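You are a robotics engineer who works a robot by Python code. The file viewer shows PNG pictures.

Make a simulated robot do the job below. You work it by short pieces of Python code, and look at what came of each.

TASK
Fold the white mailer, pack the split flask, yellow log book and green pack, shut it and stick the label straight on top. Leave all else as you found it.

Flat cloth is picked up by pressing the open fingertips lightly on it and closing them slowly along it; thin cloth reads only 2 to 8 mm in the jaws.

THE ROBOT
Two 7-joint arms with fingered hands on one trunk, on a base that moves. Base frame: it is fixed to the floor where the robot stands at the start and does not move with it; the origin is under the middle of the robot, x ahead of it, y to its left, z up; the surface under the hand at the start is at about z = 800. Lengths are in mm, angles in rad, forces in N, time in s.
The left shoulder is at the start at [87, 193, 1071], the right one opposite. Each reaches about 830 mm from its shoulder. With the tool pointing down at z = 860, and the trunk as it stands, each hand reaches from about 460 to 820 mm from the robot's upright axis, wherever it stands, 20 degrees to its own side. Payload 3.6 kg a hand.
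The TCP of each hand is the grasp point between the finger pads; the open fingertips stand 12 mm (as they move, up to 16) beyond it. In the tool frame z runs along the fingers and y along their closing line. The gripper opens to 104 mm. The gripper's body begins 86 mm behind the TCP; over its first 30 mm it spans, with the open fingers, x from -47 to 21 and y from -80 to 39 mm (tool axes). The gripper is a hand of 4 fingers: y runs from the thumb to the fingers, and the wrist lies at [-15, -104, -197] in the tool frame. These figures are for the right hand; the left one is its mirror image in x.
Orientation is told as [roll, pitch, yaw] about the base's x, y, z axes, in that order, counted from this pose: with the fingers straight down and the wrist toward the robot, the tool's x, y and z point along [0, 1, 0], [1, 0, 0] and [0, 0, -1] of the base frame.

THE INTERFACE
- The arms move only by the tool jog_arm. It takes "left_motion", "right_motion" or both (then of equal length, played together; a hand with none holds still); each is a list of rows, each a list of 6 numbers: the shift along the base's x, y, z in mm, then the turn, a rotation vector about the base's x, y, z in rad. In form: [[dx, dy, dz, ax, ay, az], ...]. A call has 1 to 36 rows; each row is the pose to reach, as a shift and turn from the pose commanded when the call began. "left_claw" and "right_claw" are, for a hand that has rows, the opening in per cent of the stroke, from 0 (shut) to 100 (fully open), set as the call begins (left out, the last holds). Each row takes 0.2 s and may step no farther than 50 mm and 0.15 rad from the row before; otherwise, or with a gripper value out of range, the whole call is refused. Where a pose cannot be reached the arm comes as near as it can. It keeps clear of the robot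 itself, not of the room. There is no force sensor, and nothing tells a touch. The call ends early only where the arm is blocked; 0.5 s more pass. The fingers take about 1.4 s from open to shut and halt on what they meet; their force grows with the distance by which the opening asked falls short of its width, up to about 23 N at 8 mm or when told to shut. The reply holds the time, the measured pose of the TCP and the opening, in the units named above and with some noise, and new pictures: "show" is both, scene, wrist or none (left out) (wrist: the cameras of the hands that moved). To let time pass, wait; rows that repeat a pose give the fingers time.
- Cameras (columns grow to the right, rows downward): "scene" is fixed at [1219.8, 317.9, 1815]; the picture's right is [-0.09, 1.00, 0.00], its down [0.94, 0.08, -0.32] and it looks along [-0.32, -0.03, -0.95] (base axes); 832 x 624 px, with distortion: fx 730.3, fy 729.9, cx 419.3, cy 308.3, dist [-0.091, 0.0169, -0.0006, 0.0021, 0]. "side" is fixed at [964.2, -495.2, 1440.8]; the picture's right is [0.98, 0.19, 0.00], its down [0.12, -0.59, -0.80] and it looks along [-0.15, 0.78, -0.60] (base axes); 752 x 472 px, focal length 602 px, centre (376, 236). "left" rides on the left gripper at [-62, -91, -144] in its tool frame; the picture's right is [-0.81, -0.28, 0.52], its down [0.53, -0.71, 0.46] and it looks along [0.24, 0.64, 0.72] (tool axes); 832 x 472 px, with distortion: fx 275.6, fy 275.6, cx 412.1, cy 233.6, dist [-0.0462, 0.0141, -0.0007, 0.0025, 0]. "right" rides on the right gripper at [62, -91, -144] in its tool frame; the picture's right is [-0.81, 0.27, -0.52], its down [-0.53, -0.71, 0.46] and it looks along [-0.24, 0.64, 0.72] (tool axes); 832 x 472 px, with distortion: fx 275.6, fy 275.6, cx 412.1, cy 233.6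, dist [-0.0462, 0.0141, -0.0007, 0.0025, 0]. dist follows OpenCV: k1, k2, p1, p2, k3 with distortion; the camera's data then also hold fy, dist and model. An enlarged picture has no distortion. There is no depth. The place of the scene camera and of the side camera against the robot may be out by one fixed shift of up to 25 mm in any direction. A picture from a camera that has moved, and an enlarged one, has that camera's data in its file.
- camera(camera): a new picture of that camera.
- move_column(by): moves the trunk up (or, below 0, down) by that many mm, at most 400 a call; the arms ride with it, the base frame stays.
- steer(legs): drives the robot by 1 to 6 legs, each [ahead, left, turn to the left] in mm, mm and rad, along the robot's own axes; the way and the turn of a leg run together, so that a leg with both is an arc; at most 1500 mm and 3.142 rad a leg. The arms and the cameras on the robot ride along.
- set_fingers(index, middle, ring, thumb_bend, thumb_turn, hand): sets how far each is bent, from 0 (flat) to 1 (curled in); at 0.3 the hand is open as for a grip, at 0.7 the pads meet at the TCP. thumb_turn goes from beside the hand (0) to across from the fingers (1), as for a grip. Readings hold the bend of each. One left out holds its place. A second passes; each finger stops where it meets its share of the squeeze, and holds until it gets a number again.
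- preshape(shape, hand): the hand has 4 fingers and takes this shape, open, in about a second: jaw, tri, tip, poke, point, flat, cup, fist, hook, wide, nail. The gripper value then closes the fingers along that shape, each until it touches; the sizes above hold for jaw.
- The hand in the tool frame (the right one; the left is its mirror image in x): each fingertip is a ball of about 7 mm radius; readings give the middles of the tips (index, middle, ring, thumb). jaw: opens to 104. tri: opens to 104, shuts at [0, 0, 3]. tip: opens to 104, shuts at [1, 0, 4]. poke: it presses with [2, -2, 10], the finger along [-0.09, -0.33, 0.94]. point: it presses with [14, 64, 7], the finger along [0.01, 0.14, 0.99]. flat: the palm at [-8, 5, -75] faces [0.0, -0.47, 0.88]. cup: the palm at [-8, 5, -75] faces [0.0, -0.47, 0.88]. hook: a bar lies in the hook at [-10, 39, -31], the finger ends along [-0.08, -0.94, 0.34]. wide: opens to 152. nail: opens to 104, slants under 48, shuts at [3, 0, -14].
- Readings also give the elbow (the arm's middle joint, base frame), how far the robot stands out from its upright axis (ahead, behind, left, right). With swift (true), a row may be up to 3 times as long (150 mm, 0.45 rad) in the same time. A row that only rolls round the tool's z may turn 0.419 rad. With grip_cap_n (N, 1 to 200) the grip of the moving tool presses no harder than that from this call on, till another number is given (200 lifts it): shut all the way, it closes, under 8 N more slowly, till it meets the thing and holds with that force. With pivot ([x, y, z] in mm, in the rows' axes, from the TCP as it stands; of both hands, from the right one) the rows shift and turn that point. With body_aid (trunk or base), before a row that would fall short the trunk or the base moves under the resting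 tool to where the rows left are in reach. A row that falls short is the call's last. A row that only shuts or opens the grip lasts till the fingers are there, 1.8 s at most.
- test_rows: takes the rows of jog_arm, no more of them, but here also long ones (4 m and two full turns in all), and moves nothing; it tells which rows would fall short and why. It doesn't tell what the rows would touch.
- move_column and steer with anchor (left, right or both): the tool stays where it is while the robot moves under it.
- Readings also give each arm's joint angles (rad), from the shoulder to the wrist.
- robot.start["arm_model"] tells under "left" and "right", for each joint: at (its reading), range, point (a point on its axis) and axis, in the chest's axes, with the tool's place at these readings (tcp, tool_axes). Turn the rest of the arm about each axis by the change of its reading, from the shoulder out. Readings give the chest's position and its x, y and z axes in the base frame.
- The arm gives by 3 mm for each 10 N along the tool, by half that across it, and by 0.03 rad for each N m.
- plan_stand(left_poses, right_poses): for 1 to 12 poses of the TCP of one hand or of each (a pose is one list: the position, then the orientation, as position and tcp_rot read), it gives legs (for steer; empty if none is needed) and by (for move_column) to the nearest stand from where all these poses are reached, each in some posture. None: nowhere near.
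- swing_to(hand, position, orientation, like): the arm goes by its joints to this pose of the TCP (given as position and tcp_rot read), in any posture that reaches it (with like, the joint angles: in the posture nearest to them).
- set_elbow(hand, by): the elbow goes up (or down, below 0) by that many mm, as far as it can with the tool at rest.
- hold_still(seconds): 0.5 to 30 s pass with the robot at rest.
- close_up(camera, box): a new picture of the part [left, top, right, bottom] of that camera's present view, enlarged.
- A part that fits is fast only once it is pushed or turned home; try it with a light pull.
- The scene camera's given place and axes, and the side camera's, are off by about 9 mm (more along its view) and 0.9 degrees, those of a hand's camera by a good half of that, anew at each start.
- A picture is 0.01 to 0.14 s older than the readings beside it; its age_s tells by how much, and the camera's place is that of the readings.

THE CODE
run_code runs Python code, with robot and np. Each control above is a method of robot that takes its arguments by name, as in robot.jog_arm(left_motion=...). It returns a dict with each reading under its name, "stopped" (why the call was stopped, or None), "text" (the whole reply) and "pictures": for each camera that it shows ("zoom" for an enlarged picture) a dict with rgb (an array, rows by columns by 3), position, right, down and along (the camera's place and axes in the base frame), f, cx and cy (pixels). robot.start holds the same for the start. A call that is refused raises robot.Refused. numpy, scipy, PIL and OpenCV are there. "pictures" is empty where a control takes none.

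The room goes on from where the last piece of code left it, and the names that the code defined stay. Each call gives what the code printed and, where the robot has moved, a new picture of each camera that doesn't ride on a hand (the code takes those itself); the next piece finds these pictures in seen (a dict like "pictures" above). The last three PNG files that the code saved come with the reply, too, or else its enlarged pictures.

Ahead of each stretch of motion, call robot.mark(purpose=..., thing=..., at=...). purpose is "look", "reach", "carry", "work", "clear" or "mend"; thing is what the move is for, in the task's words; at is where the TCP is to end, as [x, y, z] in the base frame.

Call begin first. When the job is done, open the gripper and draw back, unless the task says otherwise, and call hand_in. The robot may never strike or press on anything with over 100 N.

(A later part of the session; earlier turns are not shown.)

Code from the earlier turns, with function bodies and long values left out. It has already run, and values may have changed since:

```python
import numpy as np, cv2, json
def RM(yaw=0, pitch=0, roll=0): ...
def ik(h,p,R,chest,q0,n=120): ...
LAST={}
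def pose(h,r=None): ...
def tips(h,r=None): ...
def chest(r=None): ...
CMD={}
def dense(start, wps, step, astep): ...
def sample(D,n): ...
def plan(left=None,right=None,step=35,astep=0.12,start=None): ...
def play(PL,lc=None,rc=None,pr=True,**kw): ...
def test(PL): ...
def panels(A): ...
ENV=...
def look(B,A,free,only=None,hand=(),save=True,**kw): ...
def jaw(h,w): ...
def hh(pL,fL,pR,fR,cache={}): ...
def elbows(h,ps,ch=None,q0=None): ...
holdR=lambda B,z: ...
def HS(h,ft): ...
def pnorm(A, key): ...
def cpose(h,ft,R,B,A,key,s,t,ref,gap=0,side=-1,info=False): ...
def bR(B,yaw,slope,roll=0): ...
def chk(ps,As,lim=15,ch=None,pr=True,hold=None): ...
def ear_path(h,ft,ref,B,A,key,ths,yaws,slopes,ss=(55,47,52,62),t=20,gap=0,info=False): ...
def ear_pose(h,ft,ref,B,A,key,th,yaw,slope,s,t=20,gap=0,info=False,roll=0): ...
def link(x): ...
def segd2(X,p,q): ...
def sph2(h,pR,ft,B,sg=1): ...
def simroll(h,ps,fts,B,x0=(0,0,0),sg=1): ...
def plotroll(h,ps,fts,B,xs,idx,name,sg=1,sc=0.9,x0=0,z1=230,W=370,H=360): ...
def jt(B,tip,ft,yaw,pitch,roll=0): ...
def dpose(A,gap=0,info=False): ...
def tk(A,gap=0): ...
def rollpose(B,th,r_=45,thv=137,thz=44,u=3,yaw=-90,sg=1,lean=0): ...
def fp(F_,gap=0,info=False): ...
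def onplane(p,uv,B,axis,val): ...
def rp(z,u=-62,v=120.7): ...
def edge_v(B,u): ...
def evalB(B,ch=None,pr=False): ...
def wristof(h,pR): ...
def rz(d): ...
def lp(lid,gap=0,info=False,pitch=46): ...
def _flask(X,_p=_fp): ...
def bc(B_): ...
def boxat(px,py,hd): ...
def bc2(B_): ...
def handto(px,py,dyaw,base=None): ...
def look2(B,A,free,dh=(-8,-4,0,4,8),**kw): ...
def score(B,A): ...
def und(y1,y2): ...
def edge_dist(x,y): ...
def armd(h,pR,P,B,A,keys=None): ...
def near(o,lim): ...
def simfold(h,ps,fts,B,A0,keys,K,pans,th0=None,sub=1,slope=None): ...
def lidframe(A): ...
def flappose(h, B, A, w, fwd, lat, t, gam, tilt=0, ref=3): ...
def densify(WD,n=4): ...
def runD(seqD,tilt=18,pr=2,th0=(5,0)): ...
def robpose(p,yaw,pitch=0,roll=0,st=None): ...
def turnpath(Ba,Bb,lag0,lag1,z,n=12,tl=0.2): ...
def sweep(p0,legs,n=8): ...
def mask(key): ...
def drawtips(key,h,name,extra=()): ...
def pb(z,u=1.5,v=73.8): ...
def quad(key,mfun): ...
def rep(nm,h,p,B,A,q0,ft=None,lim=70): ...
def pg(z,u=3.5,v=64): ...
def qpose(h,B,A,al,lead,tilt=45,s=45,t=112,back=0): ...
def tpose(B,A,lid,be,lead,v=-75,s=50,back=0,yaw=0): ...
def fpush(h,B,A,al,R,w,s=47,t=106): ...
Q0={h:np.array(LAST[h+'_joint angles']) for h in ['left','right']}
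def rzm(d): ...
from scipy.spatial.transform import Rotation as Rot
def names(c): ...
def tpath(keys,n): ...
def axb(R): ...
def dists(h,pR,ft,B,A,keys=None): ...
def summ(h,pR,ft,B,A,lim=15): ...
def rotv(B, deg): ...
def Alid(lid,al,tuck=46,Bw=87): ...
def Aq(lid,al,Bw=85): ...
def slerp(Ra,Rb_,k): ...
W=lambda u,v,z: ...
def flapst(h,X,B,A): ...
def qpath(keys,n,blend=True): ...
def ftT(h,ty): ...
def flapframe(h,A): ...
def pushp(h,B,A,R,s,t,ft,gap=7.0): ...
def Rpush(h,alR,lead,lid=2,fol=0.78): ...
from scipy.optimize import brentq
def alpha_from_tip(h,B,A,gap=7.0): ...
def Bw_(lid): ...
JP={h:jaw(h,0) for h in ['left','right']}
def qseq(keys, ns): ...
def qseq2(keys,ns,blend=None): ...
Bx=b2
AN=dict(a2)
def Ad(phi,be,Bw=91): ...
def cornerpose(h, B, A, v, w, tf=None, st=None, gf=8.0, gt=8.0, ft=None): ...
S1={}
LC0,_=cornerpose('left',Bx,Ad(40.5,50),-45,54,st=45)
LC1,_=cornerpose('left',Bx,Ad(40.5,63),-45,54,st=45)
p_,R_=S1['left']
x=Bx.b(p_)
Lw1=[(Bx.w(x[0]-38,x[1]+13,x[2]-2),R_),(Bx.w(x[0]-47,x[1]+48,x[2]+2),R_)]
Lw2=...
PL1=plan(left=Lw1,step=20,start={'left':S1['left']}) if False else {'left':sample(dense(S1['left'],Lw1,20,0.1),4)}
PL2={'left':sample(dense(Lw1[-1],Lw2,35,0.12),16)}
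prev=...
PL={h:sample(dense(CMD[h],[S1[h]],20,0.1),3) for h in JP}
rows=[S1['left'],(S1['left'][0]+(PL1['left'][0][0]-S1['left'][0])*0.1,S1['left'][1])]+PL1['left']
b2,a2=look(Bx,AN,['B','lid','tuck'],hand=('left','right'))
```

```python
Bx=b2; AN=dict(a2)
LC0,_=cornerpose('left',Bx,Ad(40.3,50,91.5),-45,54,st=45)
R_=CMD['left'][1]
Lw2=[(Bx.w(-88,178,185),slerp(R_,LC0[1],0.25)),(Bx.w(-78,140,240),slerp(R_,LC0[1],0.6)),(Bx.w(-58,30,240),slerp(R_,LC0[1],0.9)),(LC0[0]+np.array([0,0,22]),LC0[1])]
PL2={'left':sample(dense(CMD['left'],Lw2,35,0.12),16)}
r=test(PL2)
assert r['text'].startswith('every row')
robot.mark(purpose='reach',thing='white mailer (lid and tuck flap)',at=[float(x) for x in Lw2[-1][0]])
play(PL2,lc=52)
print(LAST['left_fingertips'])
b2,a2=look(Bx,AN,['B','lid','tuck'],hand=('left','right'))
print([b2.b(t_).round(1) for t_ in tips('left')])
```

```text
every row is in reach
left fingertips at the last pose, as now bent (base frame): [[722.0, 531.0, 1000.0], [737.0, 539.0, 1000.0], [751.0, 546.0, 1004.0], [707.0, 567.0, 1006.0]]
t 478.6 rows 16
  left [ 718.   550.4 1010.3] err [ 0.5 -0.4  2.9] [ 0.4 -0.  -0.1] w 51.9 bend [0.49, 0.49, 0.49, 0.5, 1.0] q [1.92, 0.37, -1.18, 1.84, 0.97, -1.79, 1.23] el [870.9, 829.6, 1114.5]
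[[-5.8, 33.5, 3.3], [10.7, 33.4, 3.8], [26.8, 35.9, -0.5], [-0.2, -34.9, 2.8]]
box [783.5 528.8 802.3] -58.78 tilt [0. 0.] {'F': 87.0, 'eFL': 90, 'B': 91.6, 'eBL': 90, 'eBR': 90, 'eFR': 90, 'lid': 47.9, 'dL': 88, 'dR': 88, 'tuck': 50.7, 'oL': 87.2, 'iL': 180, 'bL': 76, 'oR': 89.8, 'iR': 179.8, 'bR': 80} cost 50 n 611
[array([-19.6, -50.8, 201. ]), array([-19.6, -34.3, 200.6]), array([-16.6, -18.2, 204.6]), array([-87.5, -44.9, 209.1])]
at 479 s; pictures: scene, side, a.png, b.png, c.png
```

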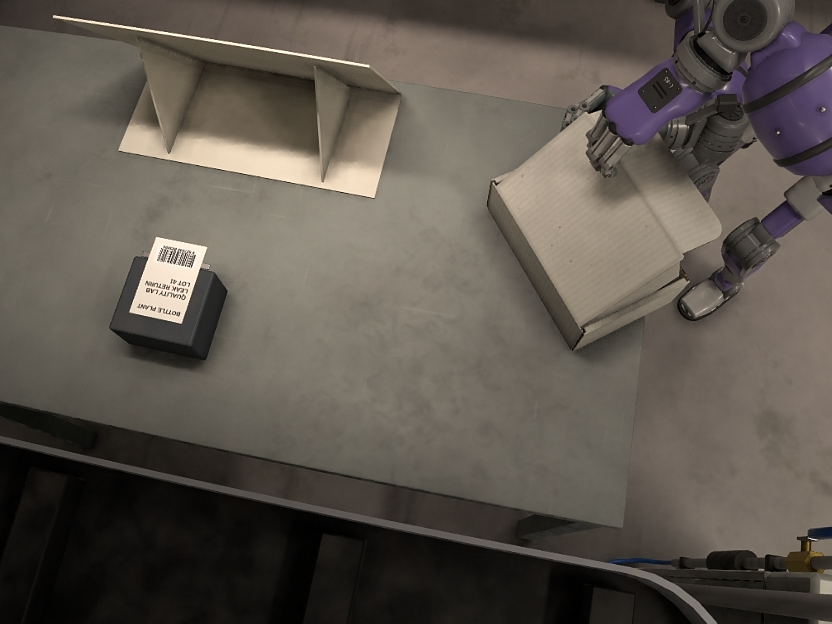

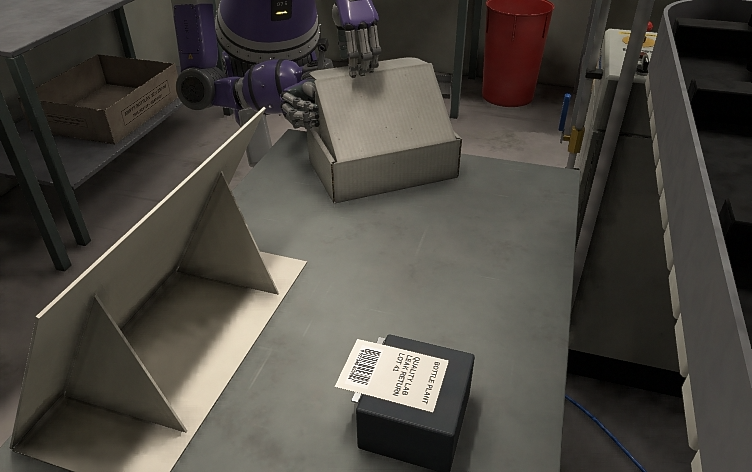

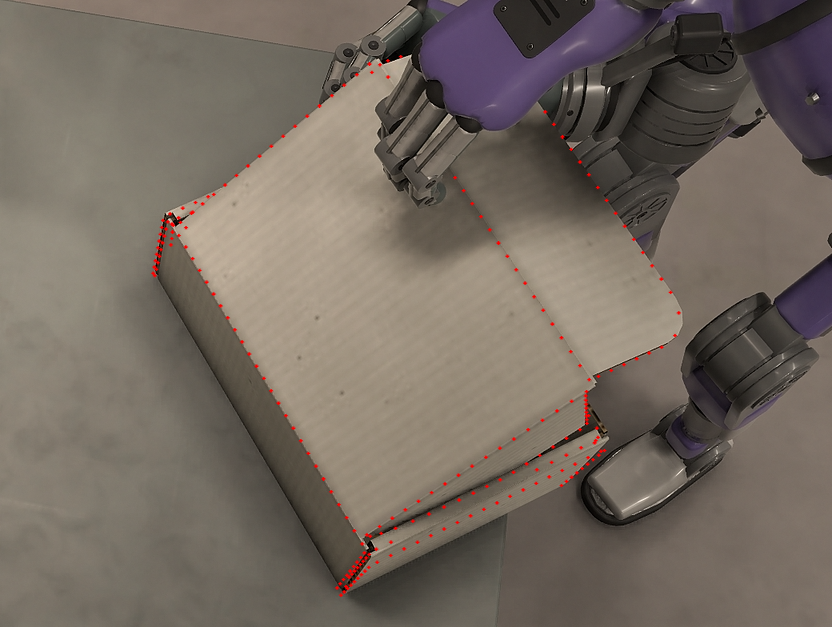

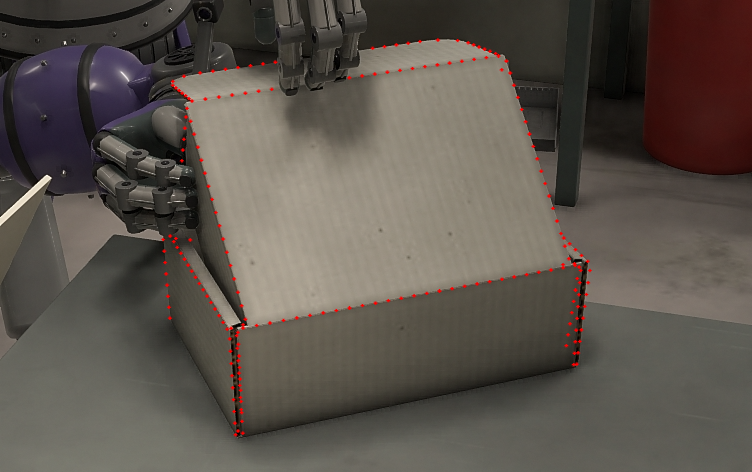

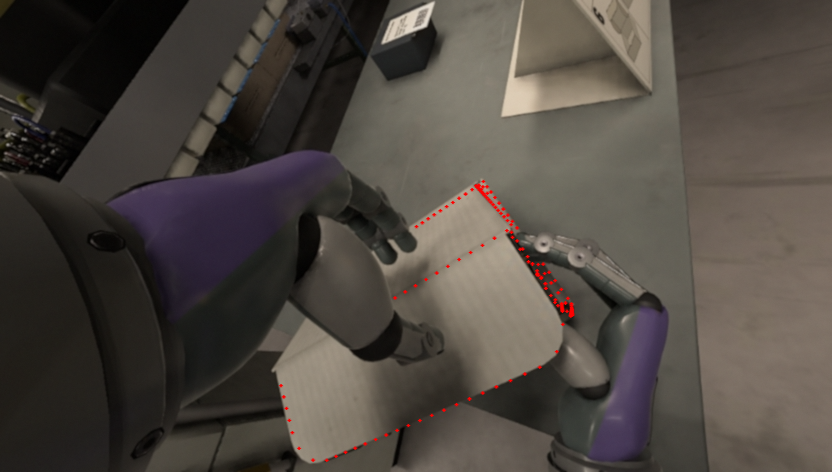

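```python
Bx=b2; AN=dict(a2)
rng=np.random.default_rng(1)
As=[Ad(40.3,63,91.5),Ad(28,108,91.5),Ad(0,88,91.5)]
qR=np.array(LAST['right_joint angles']); chN=chest()
def backstop(yaw,pitch,roll,w_,vc,zc):
    ft=jaw('right',w_); R_=RM(Bx.hd+yaw,pitch,roll)
    C,r,N=HS('right',ft); Rb_=Bx.R.T@R_
    X=(C-ft[0])@Rb_.T+np.array([0,vc,zc])
    fing=np.array([n[:4] in('inde','midd','ring') and (n.endswith('tip') or n.endswith('3')) for n in N])
    m=fing&(X[:,1]>-118)&(X[:,2]<78)
    if not m.any(): return None
    du=82.5-(X[m,0]-r[m]).min()
    p_=(Bx.w(du,vc,zc)-R_@ft[0],R_)
    worst=1e9; wn=''
    for A_ in As:
        out,N,Xw,r=dists('right',p_,ft,Bx,A_,['B','lid','tuck','dR','oR','bR','F'])
        for k,d in out.items():
            dd=d[~fing] if k in('B','oR','bR','lid','dR') else d
            if dd.min()<worst: worst=dd.min(); wn=k+':'+np.array(N)[~fing if len(dd)<len(d) else slice(None)][np.argmin(dd)]
    env=min((f(Xw)-r).min()-(12 if k=='table' else 50) for k,f in ENV.items())
    Xb=(Xw-Bx.o)@Bx.R
    tp=[Xb[N.index(n)] for n in('index_tip','middle_tip','ring_tip')]
    return p_,worst,wn,env,Rb_[0,1],tp
res=[]
for i in range(2500):
    prm=(rng.uniform(0,100),rng.uniform(-10,60),rng.uniform(-60,60),rng.choice([60,80,100]),rng.uniform(-108,-90),rng.uniform(55,70))
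    o_=backstop(*prm)
    if o_ is None: continue
    p_,worst,wn,env,ny,tp=o_
    if worst<7 or env<0: continue
    d_=np.linalg.norm(wristof('right',p_)-np.array([313,816,1156]))
    ang=np.degrees(Rot.from_matrix(p_[1]@CMD['right'][1].T).magnitude())
    if d_<575: res.append((ny,d_,ang,worst,wn,np.round(prm),np.round(tp).tolist()))
print(len(res))
for r in sorted(res,key=lambda r:-(r[0]*100-0.15*r[2]+min(r[3],14)))[:14]: print([round(x,2) if isinstance(x,float) else x for x in r])
```

```text
24
[np.float64(0.9), np.float64(553.17), np.float64(112.98), np.float64(9.23), 'oR:thumb_tip', array([  21.,   -6.,   50.,   80., -101.,   56.]), [[90.0, -101.0, 56.0], [93.0, -111.0, 43.0], [100.0, -123.0, 33.0]]]
[np.float64(0.91), np.float64(511.31), np.float64(121.62), np.float64(8.58), 'B:index2', array([  20.,   -7.,   26.,   80., -107.,   68.]), [[90.0, -107.0, 68.0], [95.0, -121.0, 60.0], [102.0, -136.0, 57.0]]]
[np.float64(0.88), np.float64(532.72), np.float64(116.49), np.float64(7.87), 'B:index2', array([ 30.,   3.,  38.,  80., -96.,  55.]), [[90.0, -96.0, 55.0], [96.0, -107.0, 44.0], [105.0, -120.0, 38.0]]]
[np.float64(0.86), np.float64(553.17), np.float64(117.13), np.float64(8.93), 'B:index2', array([  31.,    2.,   43.,   80., -103.,   56.]), [[90.0, -103.0, 56.0], [96.0, -113.0, 44.0], [104.0, -125.0, 36.0]]]
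[np.float64(0.87), np.float64(573.11), np.float64(113.98), np.float64(7.41), 'oR:thumb_tip', array([ 25.,  -5.,  56.,  80., -94.,  63.]), [[90.0, -94.0, 63.0], [93.0, -102.0, 49.0], [100.0, -114.0, 38.0]]]
[np.float64(0.84), np.float64(519.1), np.float64(127.53), np.float64(8.93), 'B:index2', array([  33.,    0.,   20.,   60., -103.,   59.]), [[90.0, -103.0, 59.0], [98.0, -117.0, 52.0], [108.0, -131.0, 51.0]]]
[np.float64(0.87), np.float64(491.2), np.float64(137.13), np.float64(7.4), 'B:index2', array([  29.,   -4.,   -1.,   60., -103.,   57.]), [[90.0, -103.0, 57.0], [98.0, -118.0, 57.0], [107.0, -131.0, 62.0]]]
[np.float64(0.85), np.float64(503.72), np.float64(121.39), np.float64(7.4), 'B:index2', array([  35.,    9.,   21.,   60., -104.,   61.]), [[90.0, -104.0, 61.0], [98.0, -117.0, 54.0], [108.0, -130.0, 52.0]]]
[np.float64(0.82), np.float64(553.34), np.float64(127.68), np.float64(9.6), 'B:index2', array([  31.,   -7.,   32.,   80., -102.,   64.]), [[90.0, -102.0, 64.0], [97.0, -114.0, 54.0], [106.0, -127.0, 49.0]]]
[np.float64(0.84), np.float64(505.39), np.float64(130.67), np.float64(7.86), 'B:index2', array([  33.,    0.,   12.,   60., -102.,   57.]), [[89.0, -102.0, 57.0], [98.0, -116.0, 53.0], [109.0, -130.0, 54.0]]]
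[np.float64(0.83), np.float64(505.72), np.float64(136.87), np.float64(8.19), 'B:index2', array([  33.,   -4.,    6.,   60., -104.,   69.]), [[90.0, -104.0, 69.0], [99.0, -118.0, 66.0], [109.0, -131.0, 69.0]]]
[np.float64(0.81), np.float64(546.68), np.float64(128.19), np.float64(8.26), 'B:index2', array([ 35.,  -3.,  29.,  80., -97.,  55.]), [[90.0, -97.0, 55.0], [98.0, -109.0, 47.0], [108.0, -122.0, 42.0]]]
[np.float64(0.8), np.float64(556.49), np.float64(124.01), np.float64(7.34), 'oR:thumb_tip', array([ 38.,   4.,  34.,  60., -95.,  65.]), [[89.0, -95.0, 65.0], [98.0, -106.0, 55.0], [109.0, -118.0, 49.0]]]
[np.float64(0.81), np.float64(521.37), np.float64(133.29), np.float64(7.23), 'B:index2', array([ 34.,  -5.,  17.,  80., -92.,  67.]), [[89.0, -92.0, 67.0], [98.0, -106.0, 62.0], [109.0, -119.0, 61.0]]]
at 479 s; pictures: none, as the robot has not moved
```

```python
FTL=np.array(LAST['left_fingertips'],float)
LC1,inf=cornerpose('left',Bx,Ad(40.0,63,91.5),-45,54,st=45,ft=FTL); print(inf)
offL=np.array([-0.3,0.3,-2.0])
LC1c=(LC1[0]+offL,LC1[1])
BS=backstop(21,-4,48,80,-100,58); print(BS[1:],Bx.b(BS[0][0]),wristof('right',BS[0]).round())
BSp=BS[0]
p_,R_=CMD['right']; x=Bx.b(p_)
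Rw1=[(Bx.w(x[0]-38,x[1]-9,x[2]-2),R_),(Bx.w(x[0]-47,x[1]-48,x[2]+1),R_)]
xb=Bx.b(BSp[0])
Rw2=[(Bx.w(-50,-200,135),slerp(R_,BSp[1],0.22)),(Bx.w(25,-200,120),slerp(R_,BSp[1],0.62)),(Bx.w(xb[0]+16,xb[1]-32,xb[2]+22),BSp[1]),(Bx.w(xb[0]+8,xb[1]-4,xb[2]+3),BSp[1])]
PR1={'right':sample(dense(CMD['right'],Rw1,20,0.1),4)}
PR2={'right':sample(dense(Rw1[-1],Rw2,35,0.12),18)}
A_=Ad(40.0,63,91.5); prev=CMD['right']; q=qR
for k,PLx,w_ in ((1,PR1,24),(2,PR2,80)):
    for p2 in PLx['right']:
        q,e,an,P=ik('right',*p2,chN,q)
        print(k,Bx.b(p2[0]).round(),round(np.linalg.norm(p2[0]-prev[0])),round(Rot.from_matrix(p2[1]@prev[1].T).magnitude(),2),summ('right',p2,jaw('right',w_),Bx,A_,14),'hh',round(hh(LC1,FTL,p2,jaw('right',w_))),round(e),P[3].round(),near(armd('right',p2,P,Bx,A_),80)); prev=p2
print(summ('right',Rw1[-1],jaw('right',80),Bx,A_,14))
for phi,be,w_ in [(36,88,50),(29,109,44),(22,106,44)]:
    print(hh(cornerpose('left',Bx,Ad(phi,be),-45,w_,st=45)[0],jaw('left',w_),BSp,jaw('right',80)))
```

```text
(134.7, 45, np.float64(1.5))
(np.float64(6.47521161857151), 'oR:thumb_tip', np.float64(20.227974706262103), np.float64(0.9127287771262439), [array([  89.5, -100. ,   58. ]), array([  93.4, -110.3,   45. ]), array([  99.8, -123.2,   35.7])]) [  49.4 -125.5   58.4] [532. 349. 986.]
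1 [ -60. -119.  131.] 20 0.0 tuck:thumb1 11; dR:middle_tip 10; dR:thumb_tip 7 hh 46 0 [312. 733. 851.] {'table': 60}
1 [ -79. -124.  130.] 20 0.0 tuck:thumb2 13 hh 54 0 [298. 741. 850.] {'table': 72}
1 [ -83. -143.  131.] 20 0.0  hh 69 0 [279. 737. 852.] {'table': 78}
1 [ -87. -162.  133.] 20 0.0  hh 86 0 [260. 735. 855.] {}
2 [ -77. -173.  133.] 14 0.11  hh 75 0 [232. 706. 872.] {}
2 [ -67. -183.  134.] 14 0.11  hh 86 0 [205. 681. 892.] {}
2 [ -57. -193.  135.] 14 0.11  hh 98 0 [180. 661. 915.] {}
2 [ -47. -200.  134.] 13 0.11  hh 109 0 [160. 646. 939.] {}
2 [ -36. -200.  132.] 11 0.11  hh 114 0 [150. 631. 959.] {}
2 [ -25. -200.  130.] 11 0.11  hh 118 0 [143. 618. 980.] {}
2 [ -14. -200.  128.] 11 0.11  hh 120 0 [ 140.  604. 1000.] {}
2 [  -3. -200.  126.] 11 0.11  hh 124 0 [ 140.  592. 1019.] {}
2 [   8. -200.  123.] 11 0.11  hh 127 0 [ 144.  579. 1037.] {}
2 [  19. -200.  121.] 11 0.11  hh 132 0 [ 152.  566. 1054.] {}
2 [  28. -197.  117.] 10 0.11  hh 135 0 [ 165.  553. 1069.] {}
2 [  34. -190.  111.] 11 0.11  hh 136 0 [ 181.  541. 1081.] {}
2 [  41. -184.  105.] 11 0.11  hh 138 0 [ 200.  531. 1089.] {}
2 [  47. -177.   99.] 11 0.11  hh 139 0 [ 222.  522. 1094.] {}
2 [  53. -170.   92.] 11 0.11  hh 141 0 [ 248.  515. 1096.] {}
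2 [  59. -164.   86.] 11 0.11  hh 144 0 [ 277.  511. 1093.] {}
2 [  65. -156.   80.] 11 0.11 oR:index_tip 13 hh 146 0 [ 310.  510. 1087.] {}
2 [  57. -129.   61.] 34 0.0 B:index_tip 8; B:index3 13; eBR:middle_tip 13; oR:middle_tip 12; oR:thumb_tip 10 hh 137 0 [ 317.  512. 1080.] {}

127.92830456115364
118.73152439135029
113.65370669162121
at 479 s; pictures: none, as the robot has not moved
```

```python
def envd(h,p_,ft,k):
    C,r,N=HS(h,ft); X=p_[0]+C@p_[1].T; return (ENV[k](X)-r).min()
print([round(envd('right',p2,jaw('right',80),'guide')) for p2 in PR2['right']])
robot.mark(purpose='work',thing='white mailer (lid and tuck flap)',at=[float(x) for x in LC1c[0]])
play({'left':sample(dense(CMD['left'],[(LC0[0]+offL,LC0[1],12),(LC1c[0],LC1c[1],4)],12,0.06),5)})
print(LAST['left_fingertips'])
b2,a2=look(Bx,Ad(40,62,91.5),['B','lid','tuck'],hand=('left','right'))
print([b2.b(t_).round(1) for t_ in tips('left')],summ('left',pose('left'),np.array(LAST['left_fingertips']),b2,a2,8), b2.R.T@(pose('right')[0]-CMD['right'][0]))
```

```text
[216, 199, 183, 167, 153, 140, 128, 116, 104, 91, 83, 81, 80, 74, 72, 72, 62, 75]
t 480.1 rows 5
  left [717.8 550.3 977.4] err [ 0.2 -0.6  0.5] [-0.1  0.2  0.3] w 52.3 bend [0.49, 0.49, 0.49, 0.5, 1.0] q [1.84, 0.41, -1.24, 1.97, 0.77, -1.74, 1.31] el [879.3, 843.7, 1090.4]
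[[-5.8, 33.5, 3.3], [10.7, 33.4, 3.8], [26.8, 35.9, -0.5], [-0.2, -34.9, 2.8]]
box [784.2 528.2 802.3] -58.71 tilt [0. 0.] {'F': 87.0, 'eFL': 90, 'B': 91.1, 'eBL': 90, 'eBR': 90, 'eFR': 90, 'lid': 49.1, 'dL': 87.5, 'dR': 87.5, 'tuck': 63.0, 'oL': 87.2, 'iL': 180, 'bL': 76, 'oR': 89.8, 'iR': 179.8, 'bR': 80} cost 55 n 568
[array([-19.7, -50.9, 172.7]), array([-19.9, -34.4, 172.1]), array([-17.6, -18.3, 176.4]), array([-88.2, -45.6, 171.4])] lid:middle_tip -3; lid:middle3 5; tuck:thumb_tip -3 [ 0.3  1.3 -0.4]
at 480 s; pictures: scene, side, a.png, b.png, c.png
```

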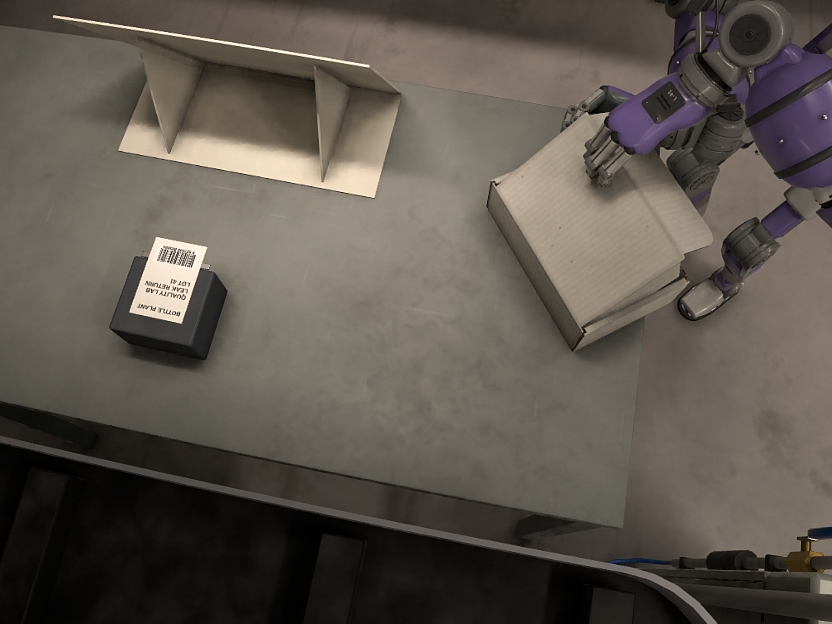

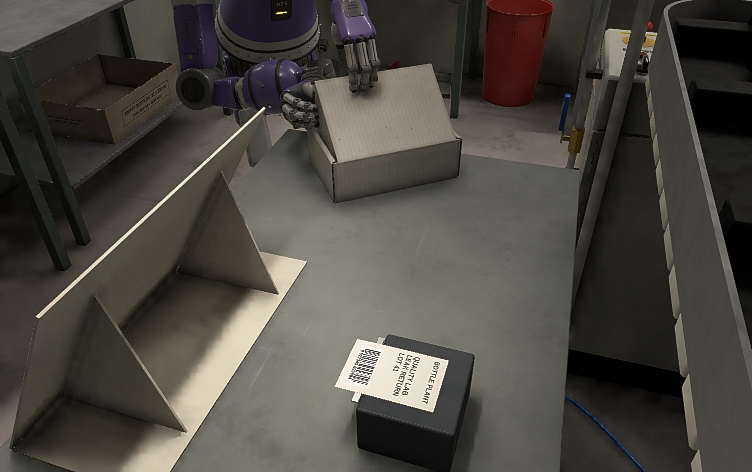

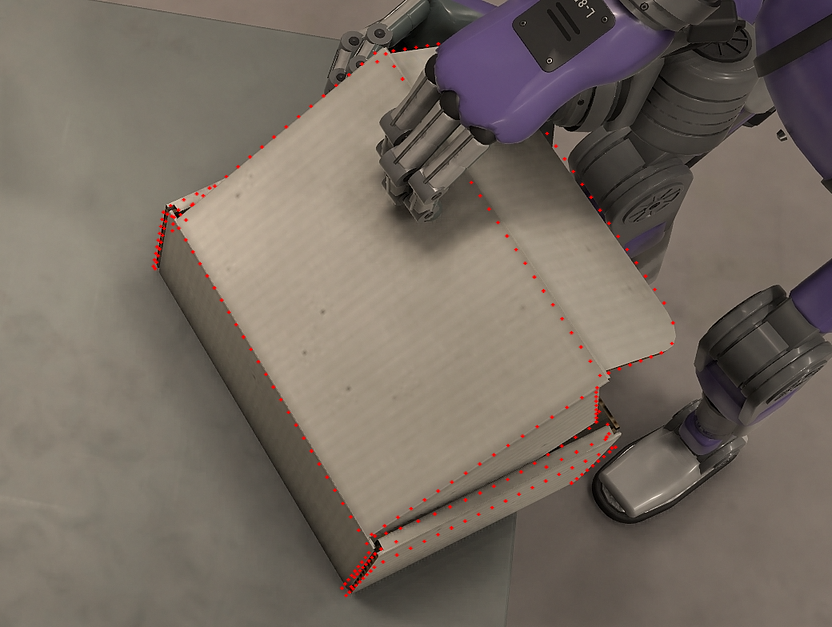

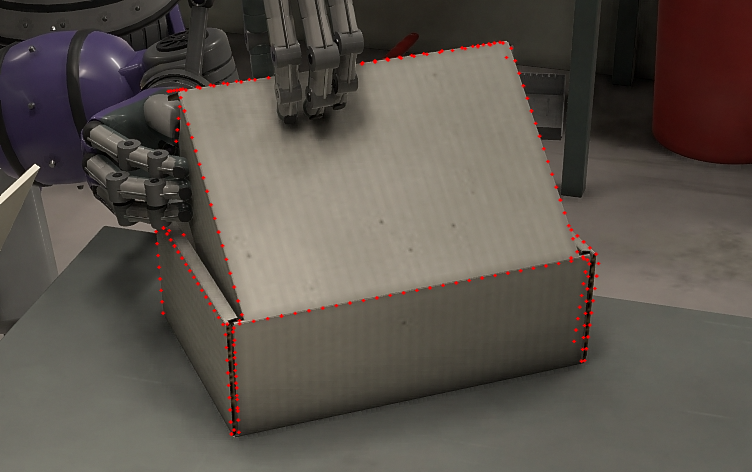

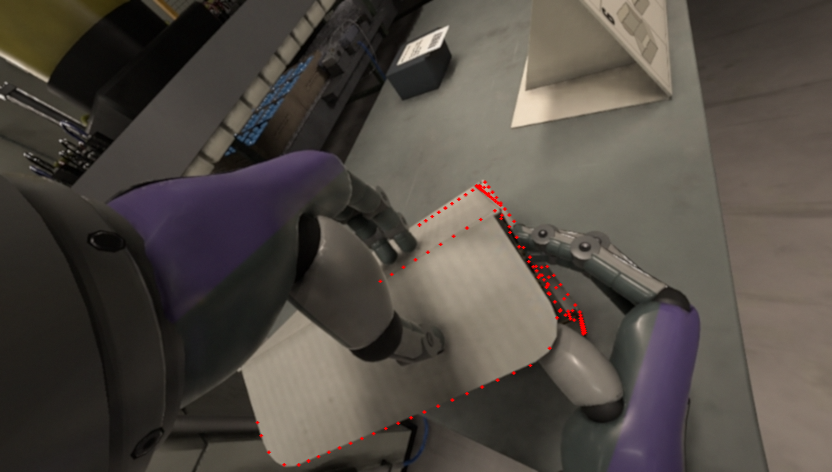

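```python
robot.mark(purpose='clear',thing='white mailer (right dust flap)',at=[float(x) for x in Rw1[-1][0]])
c_=CMD['right']
rows=[c_,(c_[0]+(PR1['right'][0][0]-c_[0])*0.1,c_[1])]+PR1['right']
play({'right':rows},rc=23)
print(LAST['left_fingertips'])
b2,a2=look(b2,a2,['B','lid','tuck'],hand=('right','left'))
print([b2.b(t_).round(1) for t_ in tips('left')],summ('left',pose('left'),np.array(LAST['left_fingertips']),b2,a2,8))
```

```text
t 482.8 rows 6
  right [599.9 518.8 933.1] err [ 0.7 -0.6 -2.1] [-0.3 -0.1 -0. ] w 25.5 bend [0.61, 0.61, 0.61, 0.61, 1.0] q [0.59, 0.37, -0.92, 2.08, -1.33, -1.5, 2.97] el [259.4, 735.5, 857.5]
[[-4.5, 34.0, 3.6], [10.1, 33.7, 3.4], [26.8, 35.9, -0.5], [-0.2, -34.9, 2.8]]
box [784.2 528.2 802.3] -58.71 tilt [0. 0.] {'F': 87.0, 'eFL': 90, 'B': 91.1, 'eBL': 90, 'eBR': 90, 'eFR': 90, 'lid': 49.1, 'dL': 87.5, 'dR': 87.5, 'tuck': 63.0, 'oL': 87.2, 'iL': 180, 'bL': 76, 'oR': 89.8, 'iR': 179.8, 'bR': 80} cost 62 n 613
[array([-19.5, -49.5, 171.9]), array([-19.9, -34.9, 172. ]), array([-17.8, -18.2, 175.9]), array([-88.4, -45.4, 170.9])] lid:middle_tip -3; lid:index3 5; tuck:thumb_tip -3
at 483 s; pictures: scene, side, a.png, b.png, c.png
```

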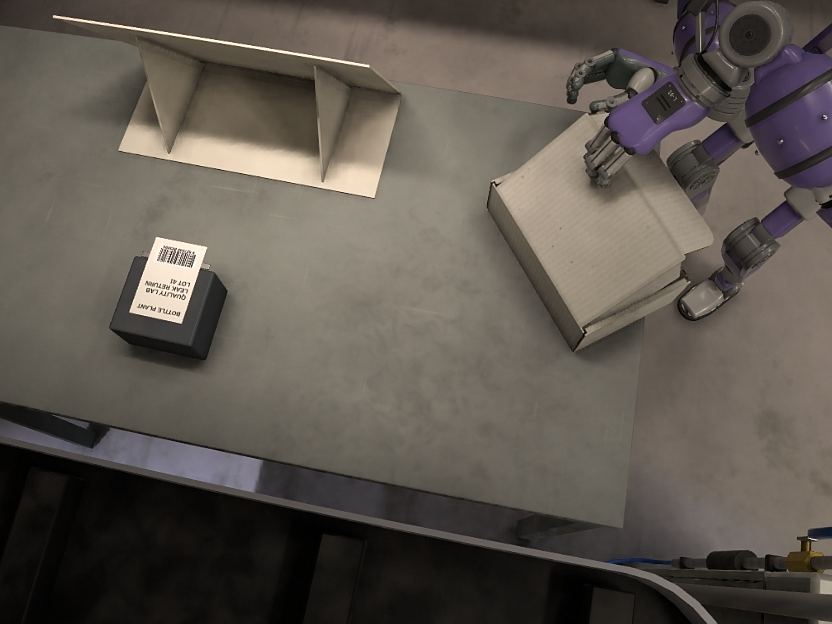

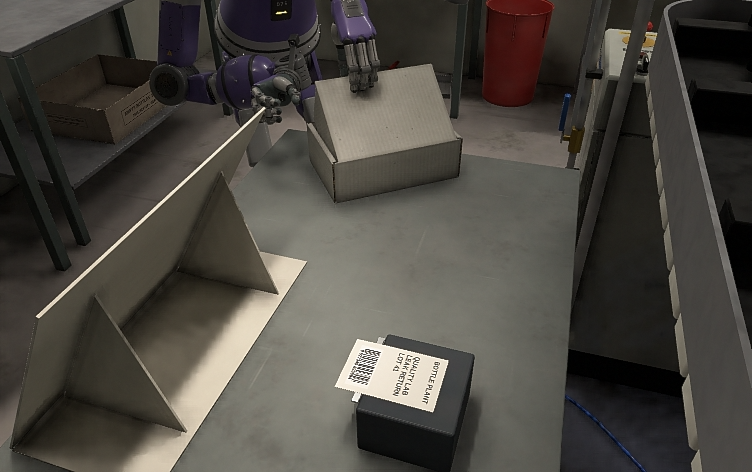

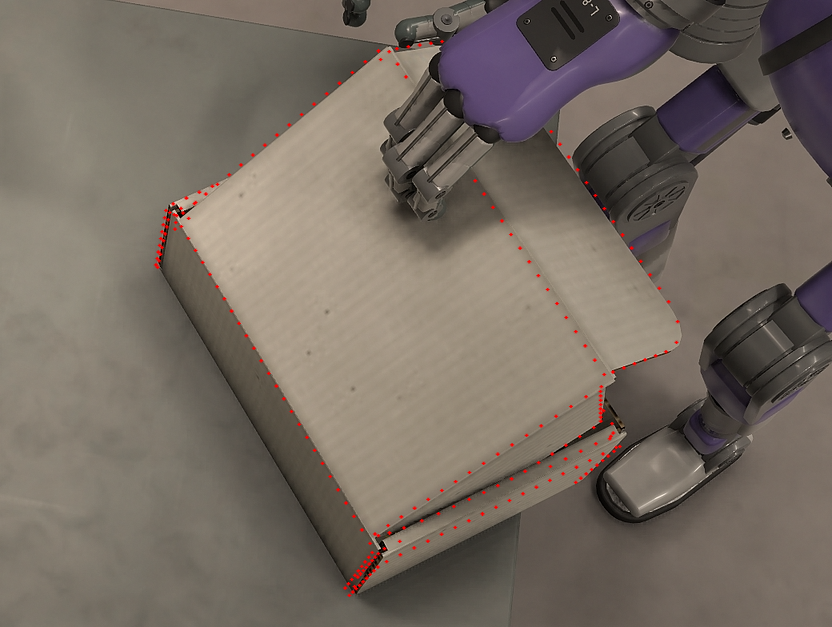

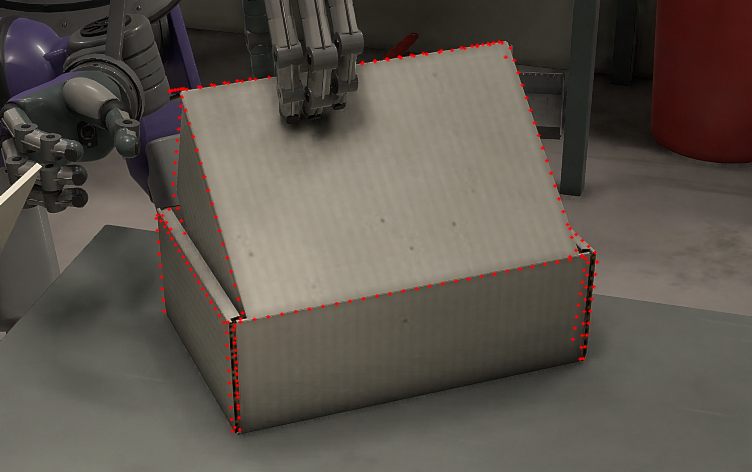

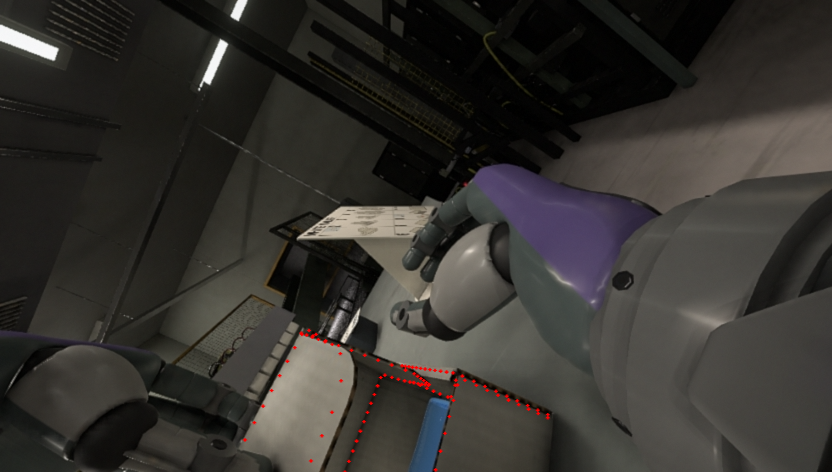

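```python
Bx=b2; AN=dict(a2)
BSp=backstop(21,-4,48,80,-100,58)[0]; xb=Bx.b(BSp[0]); R_=CMD['right'][1]
Rw2=[(Bx.w(-50,-200,135),slerp(R_,BSp[1],0.22)),(Bx.w(25,-200,120),slerp(R_,BSp[1],0.62)),(Bx.w(xb[0]+16,xb[1]-32,xb[2]+22),BSp[1]),(Bx.w(xb[0]+9,xb[1]-5,xb[2]+3),BSp[1],18)]
PR2={'right':sample(dense(CMD['right'],Rw2,35,0.125),18)}
r=test(PR2)
assert r['text'].startswith('every row')
robot.mark(purpose='reach',thing='white mailer (back wall)',at=[float(x) for x in BSp[0]])
play(PR2,rc=78)
print(LAST['right_fingertips'])
b2,a2=look(Bx,AN,['B','lid','tuck'],hand=('right','left'))
print([b2.b(t_).round(1) for t_ in tips('right')],summ('right',pose('right'),np.array(LAST['right_fingertips']),b2,a2,14))
```

```text
every row is in reach
right fingertips at the last pose, as now bent (base frame): [[723.0, 404.0, 865.0], [716.0, 396.0, 852.0], [709.0, 384.0, 842.0], [689.0, 423.0, 862.0]]
t 486.8 rows 18
  right [704.7 413.2 862.6] err [ 1.7  2.6 -1.1] [ 0.3 -0.2 -0.1] w 80.7 bend [0.39, 0.39, 0.39, 0.38, 0.99] q [2.01, 0.58, -2.1, 1.02, -0.06, 0.67, 2.59] el [338.1, 505.9, 1120.4]
[[6.2, 48.2, 3.4], [-11.5, 48.4, 4.1], [-28.2, 47.3, -0.4], [0.2, -50.0, 2.5]]
box [784.2 528.2 802.3] -58.71 tilt [0. 0.] {'F': 87.0, 'eFL': 90, 'B': 91.1, 'eBL': 90, 'eBR': 90, 'eFR': 90, 'lid': 49.1, 'dL': 87.5, 'dR': 87.5, 'tuck': 63.0, 'oL': 87.2, 'iL': 180, 'bL': 76, 'oR': 89.8, 'iR': 179.8, 'bR': 80} cost 66 n 623
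[array([  98.5, -102. ,   60.4]), array([ 102.6, -112.5,   46.7]), array([ 107. , -126.3,   37.3]), array([  10.5, -146.1,   61.1])] B:index_tip 9; B:index3 13; eBR:thumb_tip 13; oR:thumb_tip 9
at 487 s; pictures: scene, side, a.png, b.png, c.png
```

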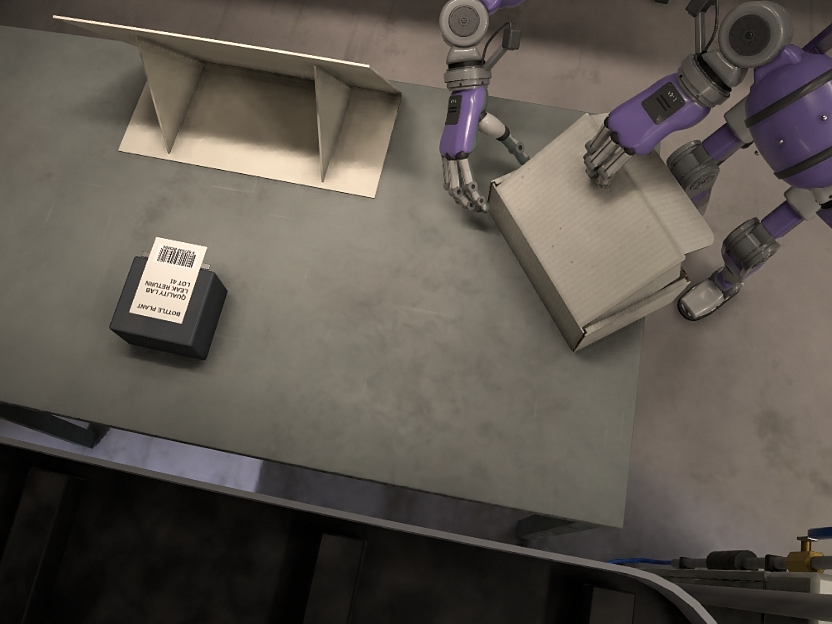

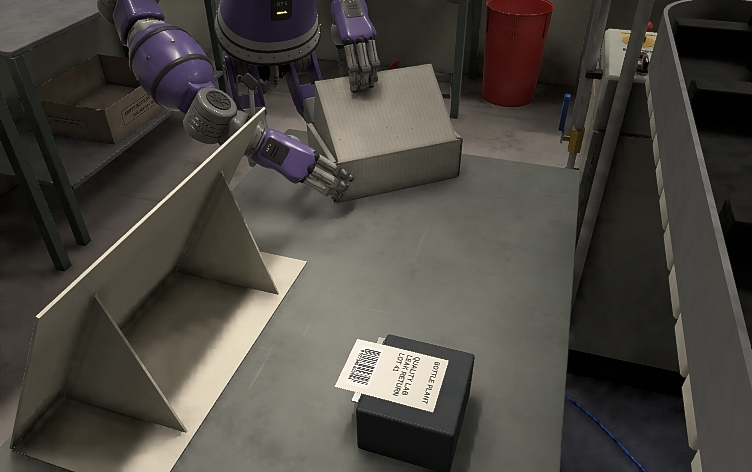

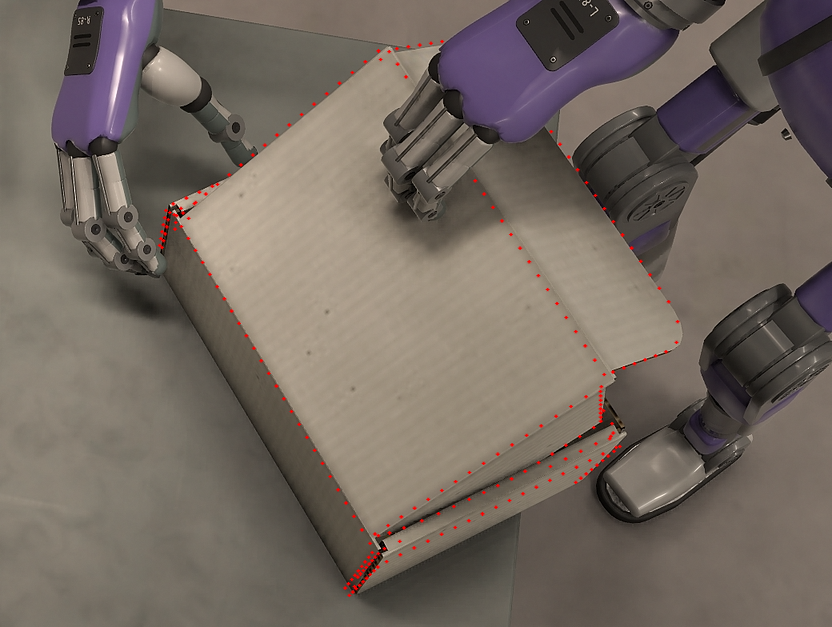

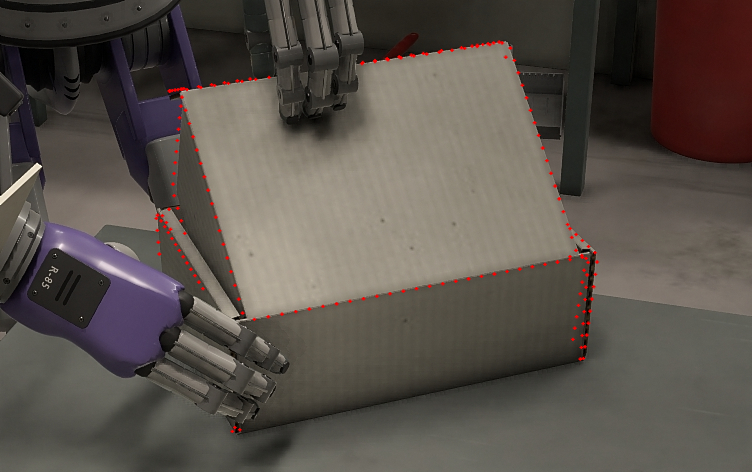

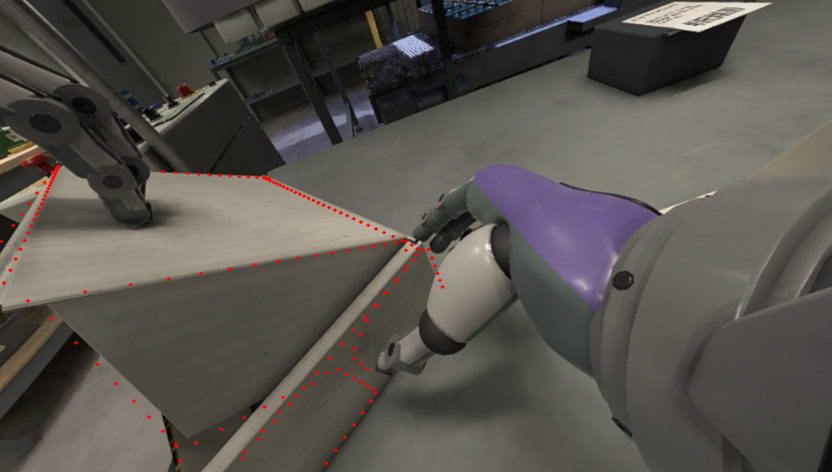

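```python
def ftw(w_):
    f=FTL.copy(); d=(w_-52)/2; f[:3,1]+=d; f[3,1]-=d; return f
def dpath(keys,ns,w_,v=-45,Bw=91.2):
    K=np.array(keys,float); ts=[]
    for i,n in enumerate(ns): ts+=list(np.linspace(i,i+1,n+1)[1:])
    out=[]
    for t_ in ts:
        phi,be,st=[np.interp(t_,np.arange(len(K)),K[:,j]) for j in range(3)]
        p_,inf=cornerpose('left',Bx,Ad(phi,be,Bw),v,w_,st=st,gf=7.3,gt=7.3,ft=ftw(w_))
        out.append((p_[0]+np.array([0,0,-0.7]),p_[1]))
    print(inf)
    return out
Lr=dpath([(39.8,63,46),(36,90,46)],[6],48)
print(Bx.b(CMD['left'][0]),[Bx.b(p_[0]).round(1).tolist() for p_ in Lr])
Rt_=(CMD['right'][0]+Bx.R@np.array([-8.5,2,-1.5]),CMD['right'][1])
Rr=[(CMD['right'][0]+(Rt_[0]-CMD['right'][0])*k,Rt_[1]) for k in (0.5,0.9,1,1,1,1)]
robot.mark(purpose='work',thing='white mailer (tuck flap)',at=[float(x) for x in Lr[-1][0]])
play({'left':Lr,'right':Rr},lc=48)
print(LAST['left_fingertips'],LAST['right_fingertips'])
b2,a2=look(Bx,Ad(36,89,91.2),['B','lid','tuck'],hand=('left','right'))
print([b2.b(t_).round(1) for t_ in tips('left')],summ('left',pose('left'),np.array(LAST['left_fingertips']),b2,a2,8))
print([b2.b(t_).round(1) for t_ in tips('right')])
```

```text
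(130.3, np.float64(46.0), np.float64(20.9))
[-54.  -45.1 174.6] [[-55.9, -44.8, 173.0], [-55.9, -44.8, 169.5], [-55.5, -44.8, 165.9], [-54.9, -44.8, 162.3], [-53.9, -44.8, 158.7], [-52.6, -44.8, 155.2]]
t 488.5 rows 6
  left [718.9 549.8 958.7] err [ 0.3 -0.1  1.2] [0.1 0.3 0.1] w 37.2 bend [0.57, 0.56, 0.6, 0.56, 1.0] q [1.76, 0.47, -1.43, 2.17, 0.32, -1.69, 1.47] el [881.5, 860.4, 1067.2]
  right [700.9 417.9 862.7] err [ 0.6 -1.   0.5] [ 0.4 -0.3 -0.4] w 83.0 bend [0.37, 0.39, 0.39, 0.38, 0.99] q [2.02, 0.6, -2.1, 1.08, -0.07, 0.64, 2.59] el [331.9, 507.8, 1125.4]
[[-6.1, 24.7, 3.8], [11.1, 25.6, 2.6], [26.5, 21.4, 0.1], [0.1, -25.6, 2.6]] [[5.7, 49.2, 4.5], [-11.5, 48.4, 4.1], [-28.2, 47.3, -0.4], [0.2, -50.0, 2.5]]
box [787.3 525.7 802.3] -57.42 tilt [0. 0.] {'F': 87.0, 'eFL': 90, 'B': 89.6, 'eBL': 90, 'eBR': 90, 'eFR': 90, 'lid': 58.4, 'dL': 87.5, 'dR': 87.5, 'tuck': 85.6, 'oL': 87.2, 'iL': 180, 'bL': 76, 'oR': 89.8, 'iR': 179.8, 'bR': 80} cost 55 n 644
[array([-32.8, -51.2, 161.5]), array([-32.1, -34. , 162.9]), array([-36.6, -18.6, 163.7]), array([-80.2, -44.1, 145. ])] lid:ring_tip -2; lid:index3 6; tuck:ring_tip 7; tuck:thumb_tip -1
[array([  87.1, -105.6,   59.4]), array([  90.3, -116.9,   46.9]), array([  94.3, -130.8,   37.4]), array([  -2.7, -148. ,   61.2])]
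at 488 s; pictures: scene, side, a.png, b.png, c.png
```

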